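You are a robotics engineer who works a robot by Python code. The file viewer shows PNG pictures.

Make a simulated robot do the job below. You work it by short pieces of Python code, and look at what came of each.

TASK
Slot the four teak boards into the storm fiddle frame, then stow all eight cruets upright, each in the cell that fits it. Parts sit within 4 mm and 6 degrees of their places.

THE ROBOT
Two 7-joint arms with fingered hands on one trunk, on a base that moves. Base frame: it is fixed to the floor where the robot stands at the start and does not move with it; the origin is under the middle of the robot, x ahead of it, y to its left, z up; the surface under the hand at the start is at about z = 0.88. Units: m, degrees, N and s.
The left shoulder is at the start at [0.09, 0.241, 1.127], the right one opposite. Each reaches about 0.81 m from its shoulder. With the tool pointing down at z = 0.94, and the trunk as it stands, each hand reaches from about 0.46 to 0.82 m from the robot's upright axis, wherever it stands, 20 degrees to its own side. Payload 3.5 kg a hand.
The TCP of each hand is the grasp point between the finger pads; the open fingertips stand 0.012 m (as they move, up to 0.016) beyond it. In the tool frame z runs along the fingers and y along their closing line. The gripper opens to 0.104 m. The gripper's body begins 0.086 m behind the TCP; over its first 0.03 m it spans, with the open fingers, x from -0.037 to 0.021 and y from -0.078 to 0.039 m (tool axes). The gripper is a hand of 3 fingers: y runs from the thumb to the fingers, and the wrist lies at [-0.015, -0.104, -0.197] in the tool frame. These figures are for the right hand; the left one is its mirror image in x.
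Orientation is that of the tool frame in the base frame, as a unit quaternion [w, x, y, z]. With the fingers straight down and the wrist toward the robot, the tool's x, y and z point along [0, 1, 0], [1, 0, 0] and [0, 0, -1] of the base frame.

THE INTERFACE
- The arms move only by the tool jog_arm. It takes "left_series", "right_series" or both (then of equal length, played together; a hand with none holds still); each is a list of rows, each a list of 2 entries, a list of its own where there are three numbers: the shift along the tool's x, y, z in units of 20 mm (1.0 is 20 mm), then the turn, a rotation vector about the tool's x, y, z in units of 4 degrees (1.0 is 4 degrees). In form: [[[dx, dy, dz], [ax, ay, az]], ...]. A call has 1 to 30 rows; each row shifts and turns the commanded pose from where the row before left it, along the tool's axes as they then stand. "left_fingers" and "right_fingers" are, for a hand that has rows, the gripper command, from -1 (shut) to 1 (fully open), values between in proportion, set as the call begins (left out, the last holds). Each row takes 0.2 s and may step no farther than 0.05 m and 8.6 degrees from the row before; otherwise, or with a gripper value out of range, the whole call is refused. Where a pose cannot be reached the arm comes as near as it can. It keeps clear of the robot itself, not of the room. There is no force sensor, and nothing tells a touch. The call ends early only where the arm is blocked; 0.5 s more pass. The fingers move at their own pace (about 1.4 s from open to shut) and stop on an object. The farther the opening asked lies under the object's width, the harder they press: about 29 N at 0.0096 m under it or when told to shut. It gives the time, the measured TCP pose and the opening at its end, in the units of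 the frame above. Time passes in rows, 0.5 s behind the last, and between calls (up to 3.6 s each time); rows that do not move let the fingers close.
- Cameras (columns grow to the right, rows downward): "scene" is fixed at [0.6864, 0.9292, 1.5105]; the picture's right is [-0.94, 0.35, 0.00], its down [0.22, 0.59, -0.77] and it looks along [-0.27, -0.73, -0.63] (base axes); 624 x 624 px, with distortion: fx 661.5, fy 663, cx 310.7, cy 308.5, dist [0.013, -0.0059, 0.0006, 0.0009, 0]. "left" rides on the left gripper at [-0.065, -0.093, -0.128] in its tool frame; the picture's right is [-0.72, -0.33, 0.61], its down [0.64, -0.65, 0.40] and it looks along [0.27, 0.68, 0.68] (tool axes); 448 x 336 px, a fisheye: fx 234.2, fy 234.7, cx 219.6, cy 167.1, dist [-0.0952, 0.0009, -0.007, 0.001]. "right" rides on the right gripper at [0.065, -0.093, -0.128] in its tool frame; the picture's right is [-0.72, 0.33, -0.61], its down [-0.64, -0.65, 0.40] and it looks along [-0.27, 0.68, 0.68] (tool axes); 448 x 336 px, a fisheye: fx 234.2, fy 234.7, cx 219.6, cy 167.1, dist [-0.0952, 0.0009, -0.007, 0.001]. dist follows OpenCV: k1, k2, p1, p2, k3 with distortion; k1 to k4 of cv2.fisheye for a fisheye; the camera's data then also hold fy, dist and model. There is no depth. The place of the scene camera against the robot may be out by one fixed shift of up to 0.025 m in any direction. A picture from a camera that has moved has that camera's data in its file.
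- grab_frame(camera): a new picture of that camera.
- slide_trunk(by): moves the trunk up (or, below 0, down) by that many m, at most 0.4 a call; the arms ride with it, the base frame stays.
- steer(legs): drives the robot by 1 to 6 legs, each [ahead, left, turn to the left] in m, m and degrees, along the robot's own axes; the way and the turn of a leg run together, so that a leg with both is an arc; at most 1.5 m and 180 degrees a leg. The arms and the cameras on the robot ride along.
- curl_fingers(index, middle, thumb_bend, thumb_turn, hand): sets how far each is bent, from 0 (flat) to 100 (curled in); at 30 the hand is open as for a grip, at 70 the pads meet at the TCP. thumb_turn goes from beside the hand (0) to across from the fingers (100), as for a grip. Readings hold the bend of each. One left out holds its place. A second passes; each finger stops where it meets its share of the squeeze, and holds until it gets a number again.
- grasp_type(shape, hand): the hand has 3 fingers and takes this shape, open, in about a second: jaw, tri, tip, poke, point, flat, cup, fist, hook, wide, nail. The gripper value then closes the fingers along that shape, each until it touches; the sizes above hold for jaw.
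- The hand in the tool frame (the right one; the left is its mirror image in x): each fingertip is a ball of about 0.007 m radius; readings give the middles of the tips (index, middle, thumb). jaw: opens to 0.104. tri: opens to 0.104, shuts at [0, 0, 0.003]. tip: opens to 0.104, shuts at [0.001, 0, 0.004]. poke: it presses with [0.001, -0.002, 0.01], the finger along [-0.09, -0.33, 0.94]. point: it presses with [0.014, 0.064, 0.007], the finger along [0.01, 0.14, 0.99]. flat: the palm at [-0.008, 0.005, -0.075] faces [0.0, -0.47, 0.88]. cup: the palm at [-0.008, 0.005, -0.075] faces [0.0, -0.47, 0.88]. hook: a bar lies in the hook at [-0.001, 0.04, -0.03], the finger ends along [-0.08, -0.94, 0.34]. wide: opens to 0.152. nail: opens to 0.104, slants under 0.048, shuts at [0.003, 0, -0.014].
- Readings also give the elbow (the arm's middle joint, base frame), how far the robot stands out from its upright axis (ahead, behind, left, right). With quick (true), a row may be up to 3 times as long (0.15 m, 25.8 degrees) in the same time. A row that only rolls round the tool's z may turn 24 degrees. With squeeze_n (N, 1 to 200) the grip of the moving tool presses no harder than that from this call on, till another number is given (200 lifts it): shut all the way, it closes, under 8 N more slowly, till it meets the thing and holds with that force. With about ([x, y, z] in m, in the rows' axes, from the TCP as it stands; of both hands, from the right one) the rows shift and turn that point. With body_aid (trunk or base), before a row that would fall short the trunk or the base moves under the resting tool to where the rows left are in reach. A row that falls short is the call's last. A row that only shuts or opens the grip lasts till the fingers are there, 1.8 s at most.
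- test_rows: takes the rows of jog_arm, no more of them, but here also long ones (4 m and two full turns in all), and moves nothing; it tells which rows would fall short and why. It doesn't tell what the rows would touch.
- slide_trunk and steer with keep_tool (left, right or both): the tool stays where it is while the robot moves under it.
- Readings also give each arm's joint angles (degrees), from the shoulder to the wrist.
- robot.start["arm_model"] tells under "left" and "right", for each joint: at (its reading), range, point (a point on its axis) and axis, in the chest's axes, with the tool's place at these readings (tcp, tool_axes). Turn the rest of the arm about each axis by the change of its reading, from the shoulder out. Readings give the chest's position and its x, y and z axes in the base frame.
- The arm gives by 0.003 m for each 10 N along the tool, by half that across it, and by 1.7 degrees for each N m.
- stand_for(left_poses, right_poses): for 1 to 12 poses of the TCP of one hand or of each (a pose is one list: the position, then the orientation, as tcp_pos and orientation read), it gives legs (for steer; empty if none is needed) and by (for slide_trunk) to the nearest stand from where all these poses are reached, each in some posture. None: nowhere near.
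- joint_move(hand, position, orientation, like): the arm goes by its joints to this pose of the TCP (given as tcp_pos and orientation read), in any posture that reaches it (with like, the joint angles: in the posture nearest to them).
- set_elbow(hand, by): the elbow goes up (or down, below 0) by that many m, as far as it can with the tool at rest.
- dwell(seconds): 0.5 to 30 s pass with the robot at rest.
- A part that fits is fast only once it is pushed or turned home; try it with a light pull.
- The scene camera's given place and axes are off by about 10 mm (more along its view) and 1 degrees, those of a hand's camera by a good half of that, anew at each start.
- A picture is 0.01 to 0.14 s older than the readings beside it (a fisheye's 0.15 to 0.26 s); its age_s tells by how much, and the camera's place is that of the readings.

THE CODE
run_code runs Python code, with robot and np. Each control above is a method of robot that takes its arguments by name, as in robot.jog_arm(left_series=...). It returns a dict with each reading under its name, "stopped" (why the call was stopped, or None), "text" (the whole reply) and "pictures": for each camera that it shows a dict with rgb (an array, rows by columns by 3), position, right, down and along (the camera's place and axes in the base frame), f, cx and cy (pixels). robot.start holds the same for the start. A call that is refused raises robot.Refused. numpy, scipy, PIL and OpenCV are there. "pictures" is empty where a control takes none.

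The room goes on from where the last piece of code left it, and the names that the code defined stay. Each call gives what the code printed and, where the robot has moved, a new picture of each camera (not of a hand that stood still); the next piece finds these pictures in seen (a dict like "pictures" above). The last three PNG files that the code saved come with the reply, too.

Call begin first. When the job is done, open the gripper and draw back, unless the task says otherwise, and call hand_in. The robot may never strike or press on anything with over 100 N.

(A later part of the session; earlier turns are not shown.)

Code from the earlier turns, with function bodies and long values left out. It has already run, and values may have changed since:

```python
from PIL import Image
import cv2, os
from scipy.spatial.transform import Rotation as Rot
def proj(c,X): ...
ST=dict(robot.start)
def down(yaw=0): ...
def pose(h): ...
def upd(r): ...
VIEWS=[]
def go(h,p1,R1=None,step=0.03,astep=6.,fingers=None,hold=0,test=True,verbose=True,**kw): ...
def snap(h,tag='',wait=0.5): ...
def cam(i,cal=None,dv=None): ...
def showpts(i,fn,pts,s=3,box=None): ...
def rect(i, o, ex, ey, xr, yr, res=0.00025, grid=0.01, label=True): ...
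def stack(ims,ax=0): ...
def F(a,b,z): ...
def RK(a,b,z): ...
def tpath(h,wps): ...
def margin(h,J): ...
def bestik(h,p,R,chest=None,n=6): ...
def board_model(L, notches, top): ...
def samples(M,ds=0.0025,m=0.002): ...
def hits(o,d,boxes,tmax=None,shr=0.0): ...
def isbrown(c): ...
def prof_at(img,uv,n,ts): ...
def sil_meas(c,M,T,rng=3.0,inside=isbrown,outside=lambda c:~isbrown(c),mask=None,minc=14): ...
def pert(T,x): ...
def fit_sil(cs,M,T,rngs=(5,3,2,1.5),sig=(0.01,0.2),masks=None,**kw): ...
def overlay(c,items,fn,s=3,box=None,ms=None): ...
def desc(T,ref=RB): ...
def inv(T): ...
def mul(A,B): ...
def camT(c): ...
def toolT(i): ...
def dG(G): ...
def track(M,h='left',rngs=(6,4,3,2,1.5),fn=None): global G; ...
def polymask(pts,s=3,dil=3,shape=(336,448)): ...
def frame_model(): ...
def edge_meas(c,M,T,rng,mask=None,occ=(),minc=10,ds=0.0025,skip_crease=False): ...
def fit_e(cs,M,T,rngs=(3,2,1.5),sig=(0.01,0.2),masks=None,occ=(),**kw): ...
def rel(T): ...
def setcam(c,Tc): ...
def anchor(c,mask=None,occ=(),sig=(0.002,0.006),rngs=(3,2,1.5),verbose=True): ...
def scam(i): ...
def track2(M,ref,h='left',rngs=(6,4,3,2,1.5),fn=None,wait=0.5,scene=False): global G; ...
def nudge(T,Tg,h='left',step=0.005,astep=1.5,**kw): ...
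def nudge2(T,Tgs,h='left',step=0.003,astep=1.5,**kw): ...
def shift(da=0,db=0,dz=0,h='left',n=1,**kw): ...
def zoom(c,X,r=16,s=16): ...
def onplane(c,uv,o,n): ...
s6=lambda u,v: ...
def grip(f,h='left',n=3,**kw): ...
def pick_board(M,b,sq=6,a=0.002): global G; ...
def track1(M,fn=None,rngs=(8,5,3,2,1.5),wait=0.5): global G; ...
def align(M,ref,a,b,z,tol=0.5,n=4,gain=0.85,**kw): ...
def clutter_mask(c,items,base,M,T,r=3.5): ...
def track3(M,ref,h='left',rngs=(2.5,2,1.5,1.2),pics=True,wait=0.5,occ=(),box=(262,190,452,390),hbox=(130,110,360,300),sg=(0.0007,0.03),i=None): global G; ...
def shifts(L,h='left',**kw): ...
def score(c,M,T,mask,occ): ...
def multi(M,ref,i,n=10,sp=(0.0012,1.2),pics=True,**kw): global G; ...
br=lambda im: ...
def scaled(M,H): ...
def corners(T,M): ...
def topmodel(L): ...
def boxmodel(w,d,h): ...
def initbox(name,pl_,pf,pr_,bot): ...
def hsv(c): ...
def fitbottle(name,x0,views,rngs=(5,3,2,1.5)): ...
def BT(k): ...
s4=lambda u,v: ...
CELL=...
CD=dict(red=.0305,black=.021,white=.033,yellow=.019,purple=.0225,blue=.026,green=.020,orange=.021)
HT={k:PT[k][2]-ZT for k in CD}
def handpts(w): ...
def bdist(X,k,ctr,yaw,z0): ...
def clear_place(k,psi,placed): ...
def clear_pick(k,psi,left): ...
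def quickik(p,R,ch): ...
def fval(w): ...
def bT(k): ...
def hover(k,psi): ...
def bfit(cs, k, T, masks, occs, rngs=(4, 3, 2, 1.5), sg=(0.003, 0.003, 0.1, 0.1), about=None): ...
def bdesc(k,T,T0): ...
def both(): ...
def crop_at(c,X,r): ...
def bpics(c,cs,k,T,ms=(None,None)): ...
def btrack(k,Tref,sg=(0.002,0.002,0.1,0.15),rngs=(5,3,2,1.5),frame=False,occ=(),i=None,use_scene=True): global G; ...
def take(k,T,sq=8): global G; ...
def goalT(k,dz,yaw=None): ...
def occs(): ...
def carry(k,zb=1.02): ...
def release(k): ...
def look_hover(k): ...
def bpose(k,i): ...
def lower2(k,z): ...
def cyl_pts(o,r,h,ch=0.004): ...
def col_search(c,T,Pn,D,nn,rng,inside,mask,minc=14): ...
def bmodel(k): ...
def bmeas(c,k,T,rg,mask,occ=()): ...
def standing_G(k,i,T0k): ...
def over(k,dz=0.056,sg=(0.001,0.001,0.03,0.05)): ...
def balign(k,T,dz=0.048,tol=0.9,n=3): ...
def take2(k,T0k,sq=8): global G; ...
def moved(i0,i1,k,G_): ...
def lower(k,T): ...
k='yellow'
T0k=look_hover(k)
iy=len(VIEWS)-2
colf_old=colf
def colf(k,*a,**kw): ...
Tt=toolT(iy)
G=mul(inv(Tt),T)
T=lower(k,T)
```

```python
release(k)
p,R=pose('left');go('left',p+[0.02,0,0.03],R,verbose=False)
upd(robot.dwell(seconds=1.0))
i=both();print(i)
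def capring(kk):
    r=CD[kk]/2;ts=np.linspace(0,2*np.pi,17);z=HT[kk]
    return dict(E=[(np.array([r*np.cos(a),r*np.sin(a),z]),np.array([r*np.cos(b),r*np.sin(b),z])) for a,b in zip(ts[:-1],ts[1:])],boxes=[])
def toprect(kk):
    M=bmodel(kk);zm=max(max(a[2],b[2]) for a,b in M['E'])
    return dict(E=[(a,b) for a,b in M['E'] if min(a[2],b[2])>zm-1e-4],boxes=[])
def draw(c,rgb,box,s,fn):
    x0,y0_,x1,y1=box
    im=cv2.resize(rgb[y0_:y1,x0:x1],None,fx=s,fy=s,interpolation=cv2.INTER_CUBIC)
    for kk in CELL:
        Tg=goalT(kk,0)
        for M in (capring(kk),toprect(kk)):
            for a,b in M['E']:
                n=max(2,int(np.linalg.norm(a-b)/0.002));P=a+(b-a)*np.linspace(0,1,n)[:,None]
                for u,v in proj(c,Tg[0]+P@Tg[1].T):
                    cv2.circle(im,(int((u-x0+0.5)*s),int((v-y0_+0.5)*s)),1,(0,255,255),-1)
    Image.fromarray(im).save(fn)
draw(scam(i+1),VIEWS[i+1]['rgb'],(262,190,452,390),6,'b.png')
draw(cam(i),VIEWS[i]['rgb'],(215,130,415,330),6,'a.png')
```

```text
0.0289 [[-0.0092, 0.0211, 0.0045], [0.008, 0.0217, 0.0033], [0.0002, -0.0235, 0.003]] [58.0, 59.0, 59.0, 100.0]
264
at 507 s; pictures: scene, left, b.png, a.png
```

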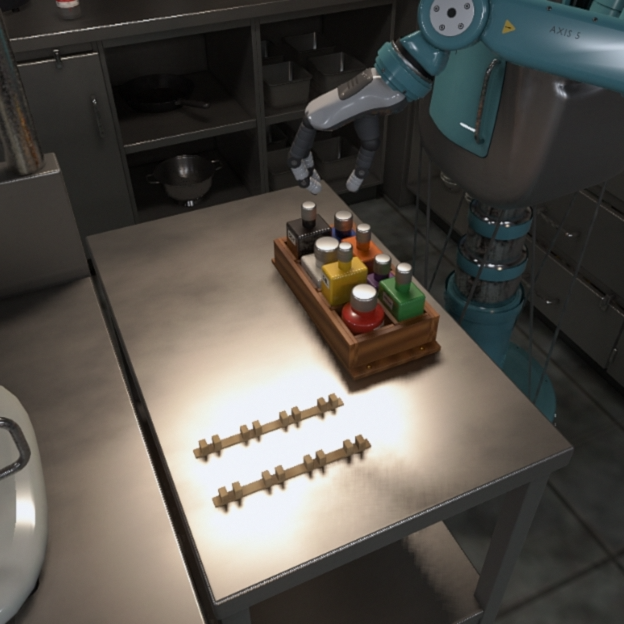

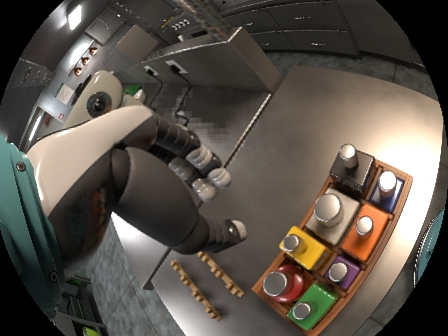

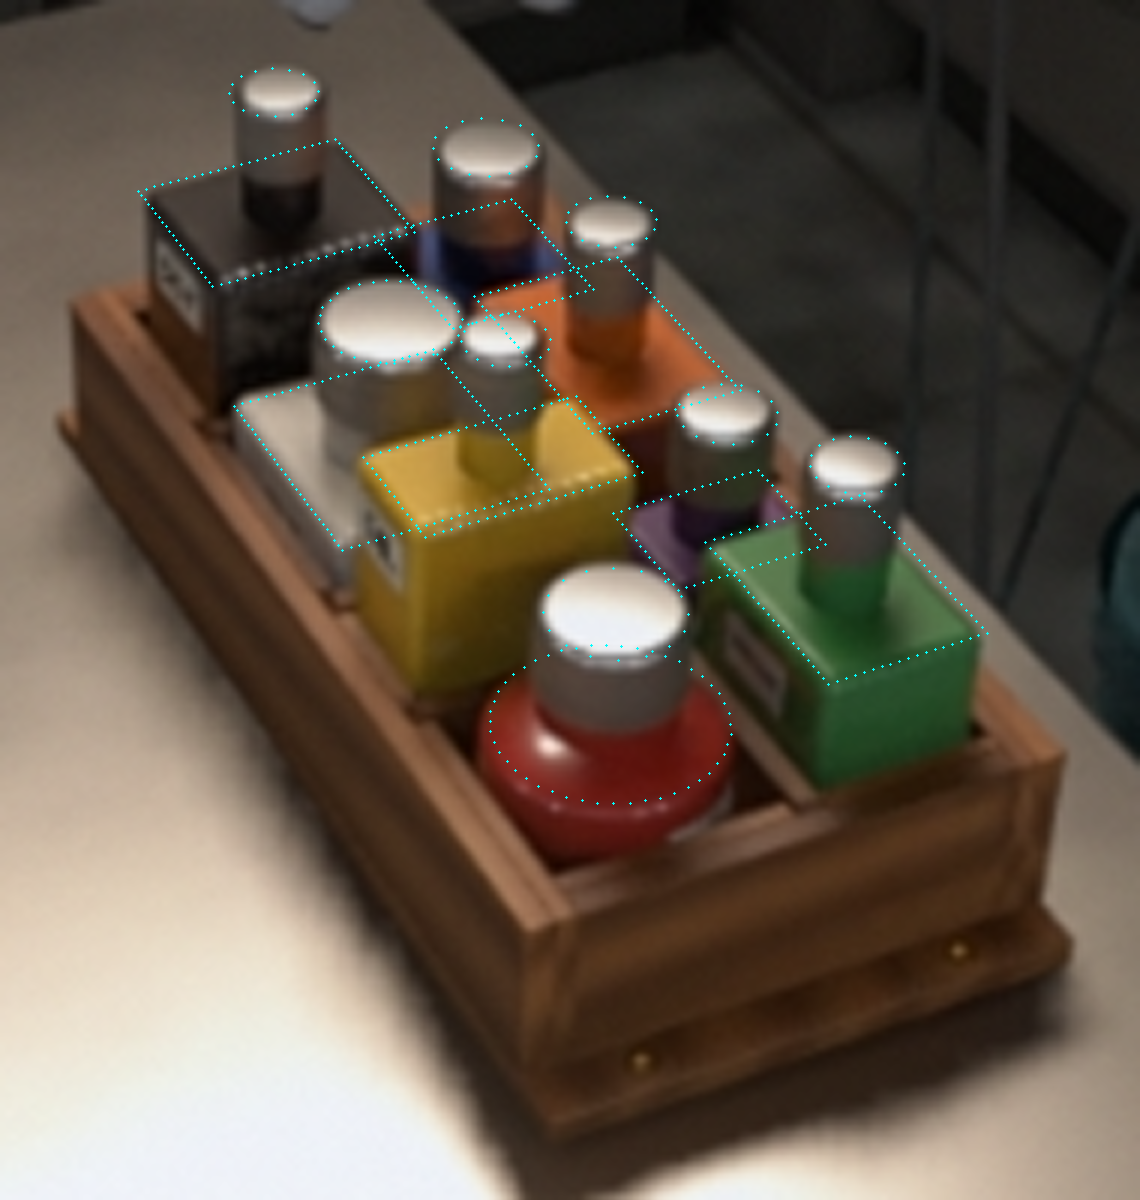

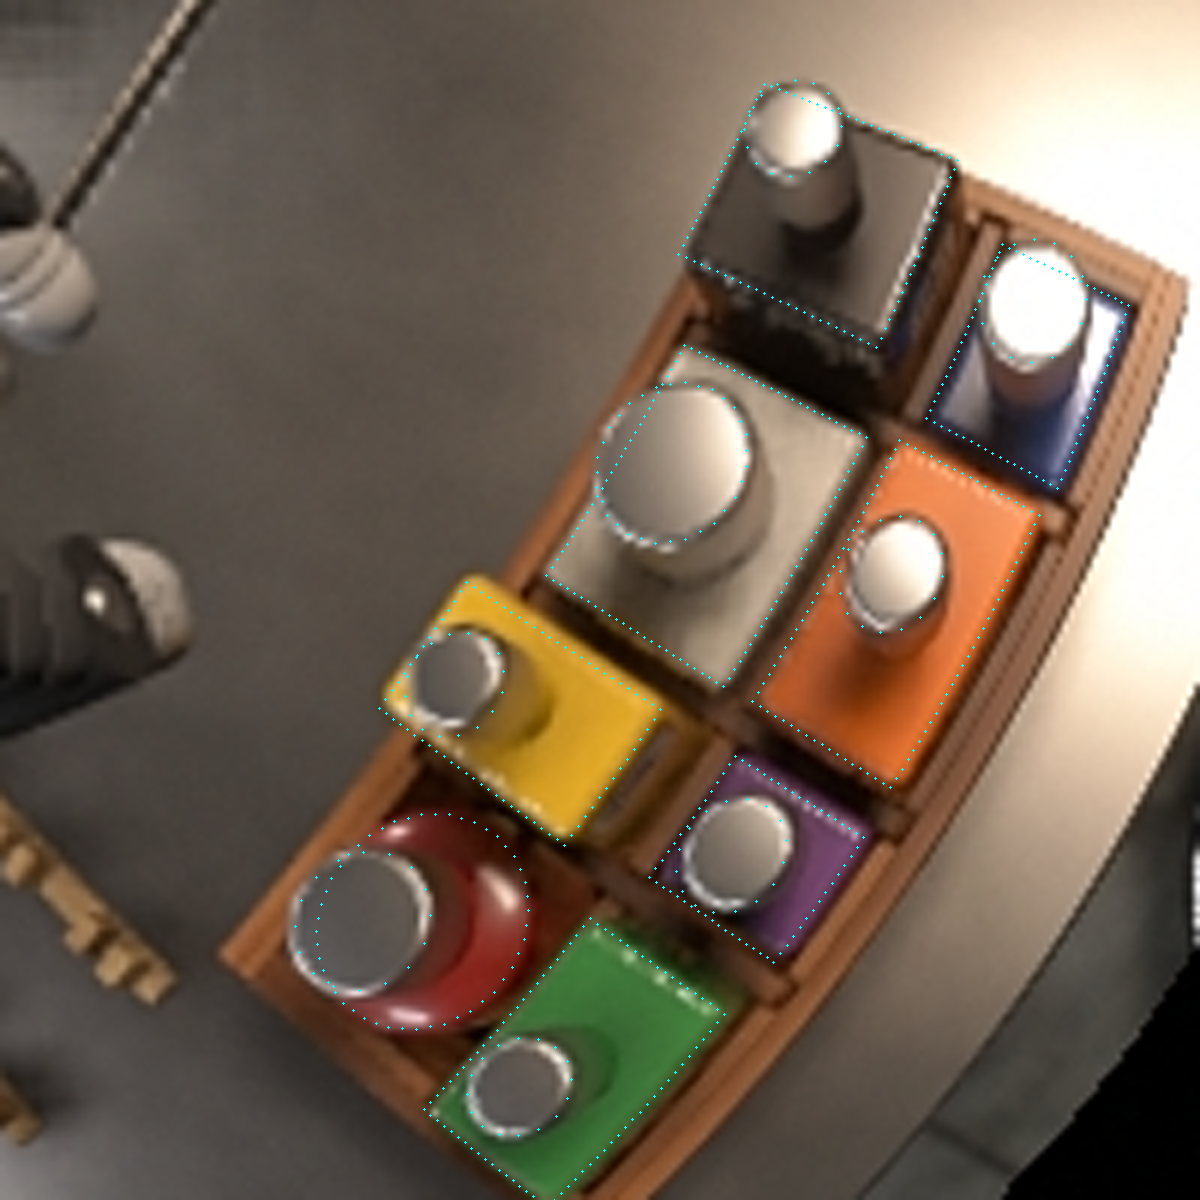

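```python
p,R=pose('left')
go('left',[p[0],p[1],1.18],R,fingers=1.0,verbose=False)
go('left',[0.40,0.42,1.24],down(0),astep=5)
upd(robot.dwell(seconds=2.0))
j=snap('scene');draw(scam(j),VIEWS[j]['rgb'],(262,190,452,390),5,'b.png')
print(ST['left_grip_width'],ST['right_grip_width'])
```

```text
left p=[0.4003 0.4204 1.2397] rv=[-0.1  0.1  0.1] w=0.0969 J=[128.9, 74.1, -88.5, 98.4, 88.4, -87.7, 24.6] el=[0.076, 0.5228, 1.2864] err mm [ 0.3  0.4 -0.3] deg [-0.1  0.1  0.1]
0.0969 0.1034
at 513 s; pictures: scene, left, b.png
```

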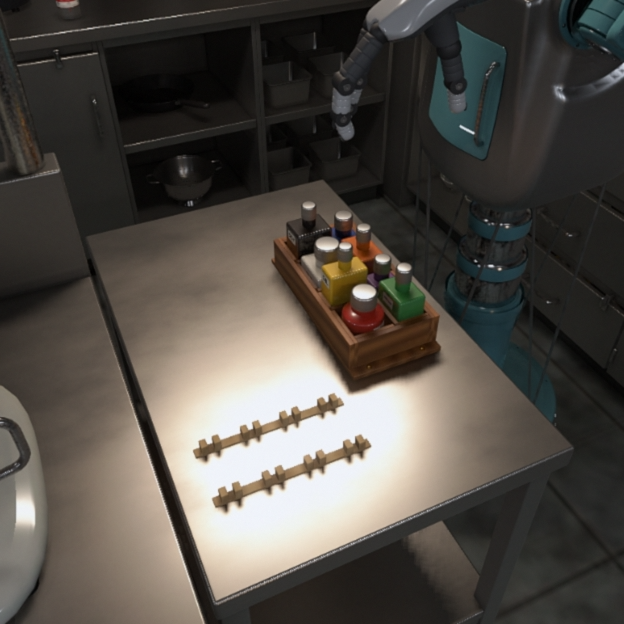

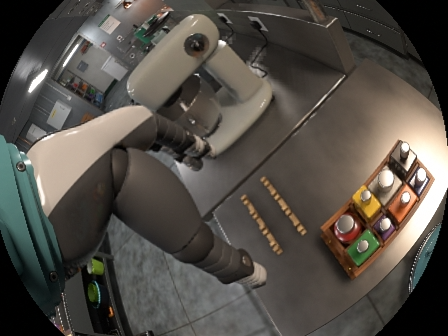

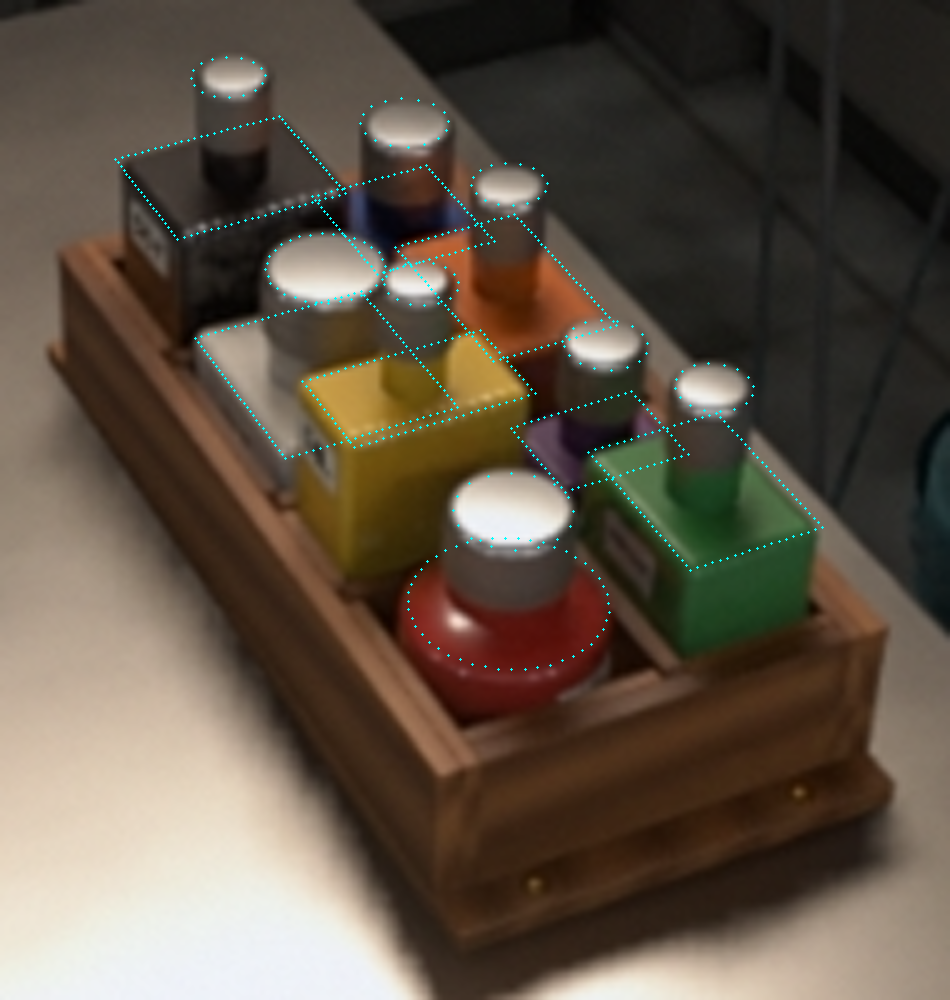

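Request:
hand_in()

```text
Handed in.
```

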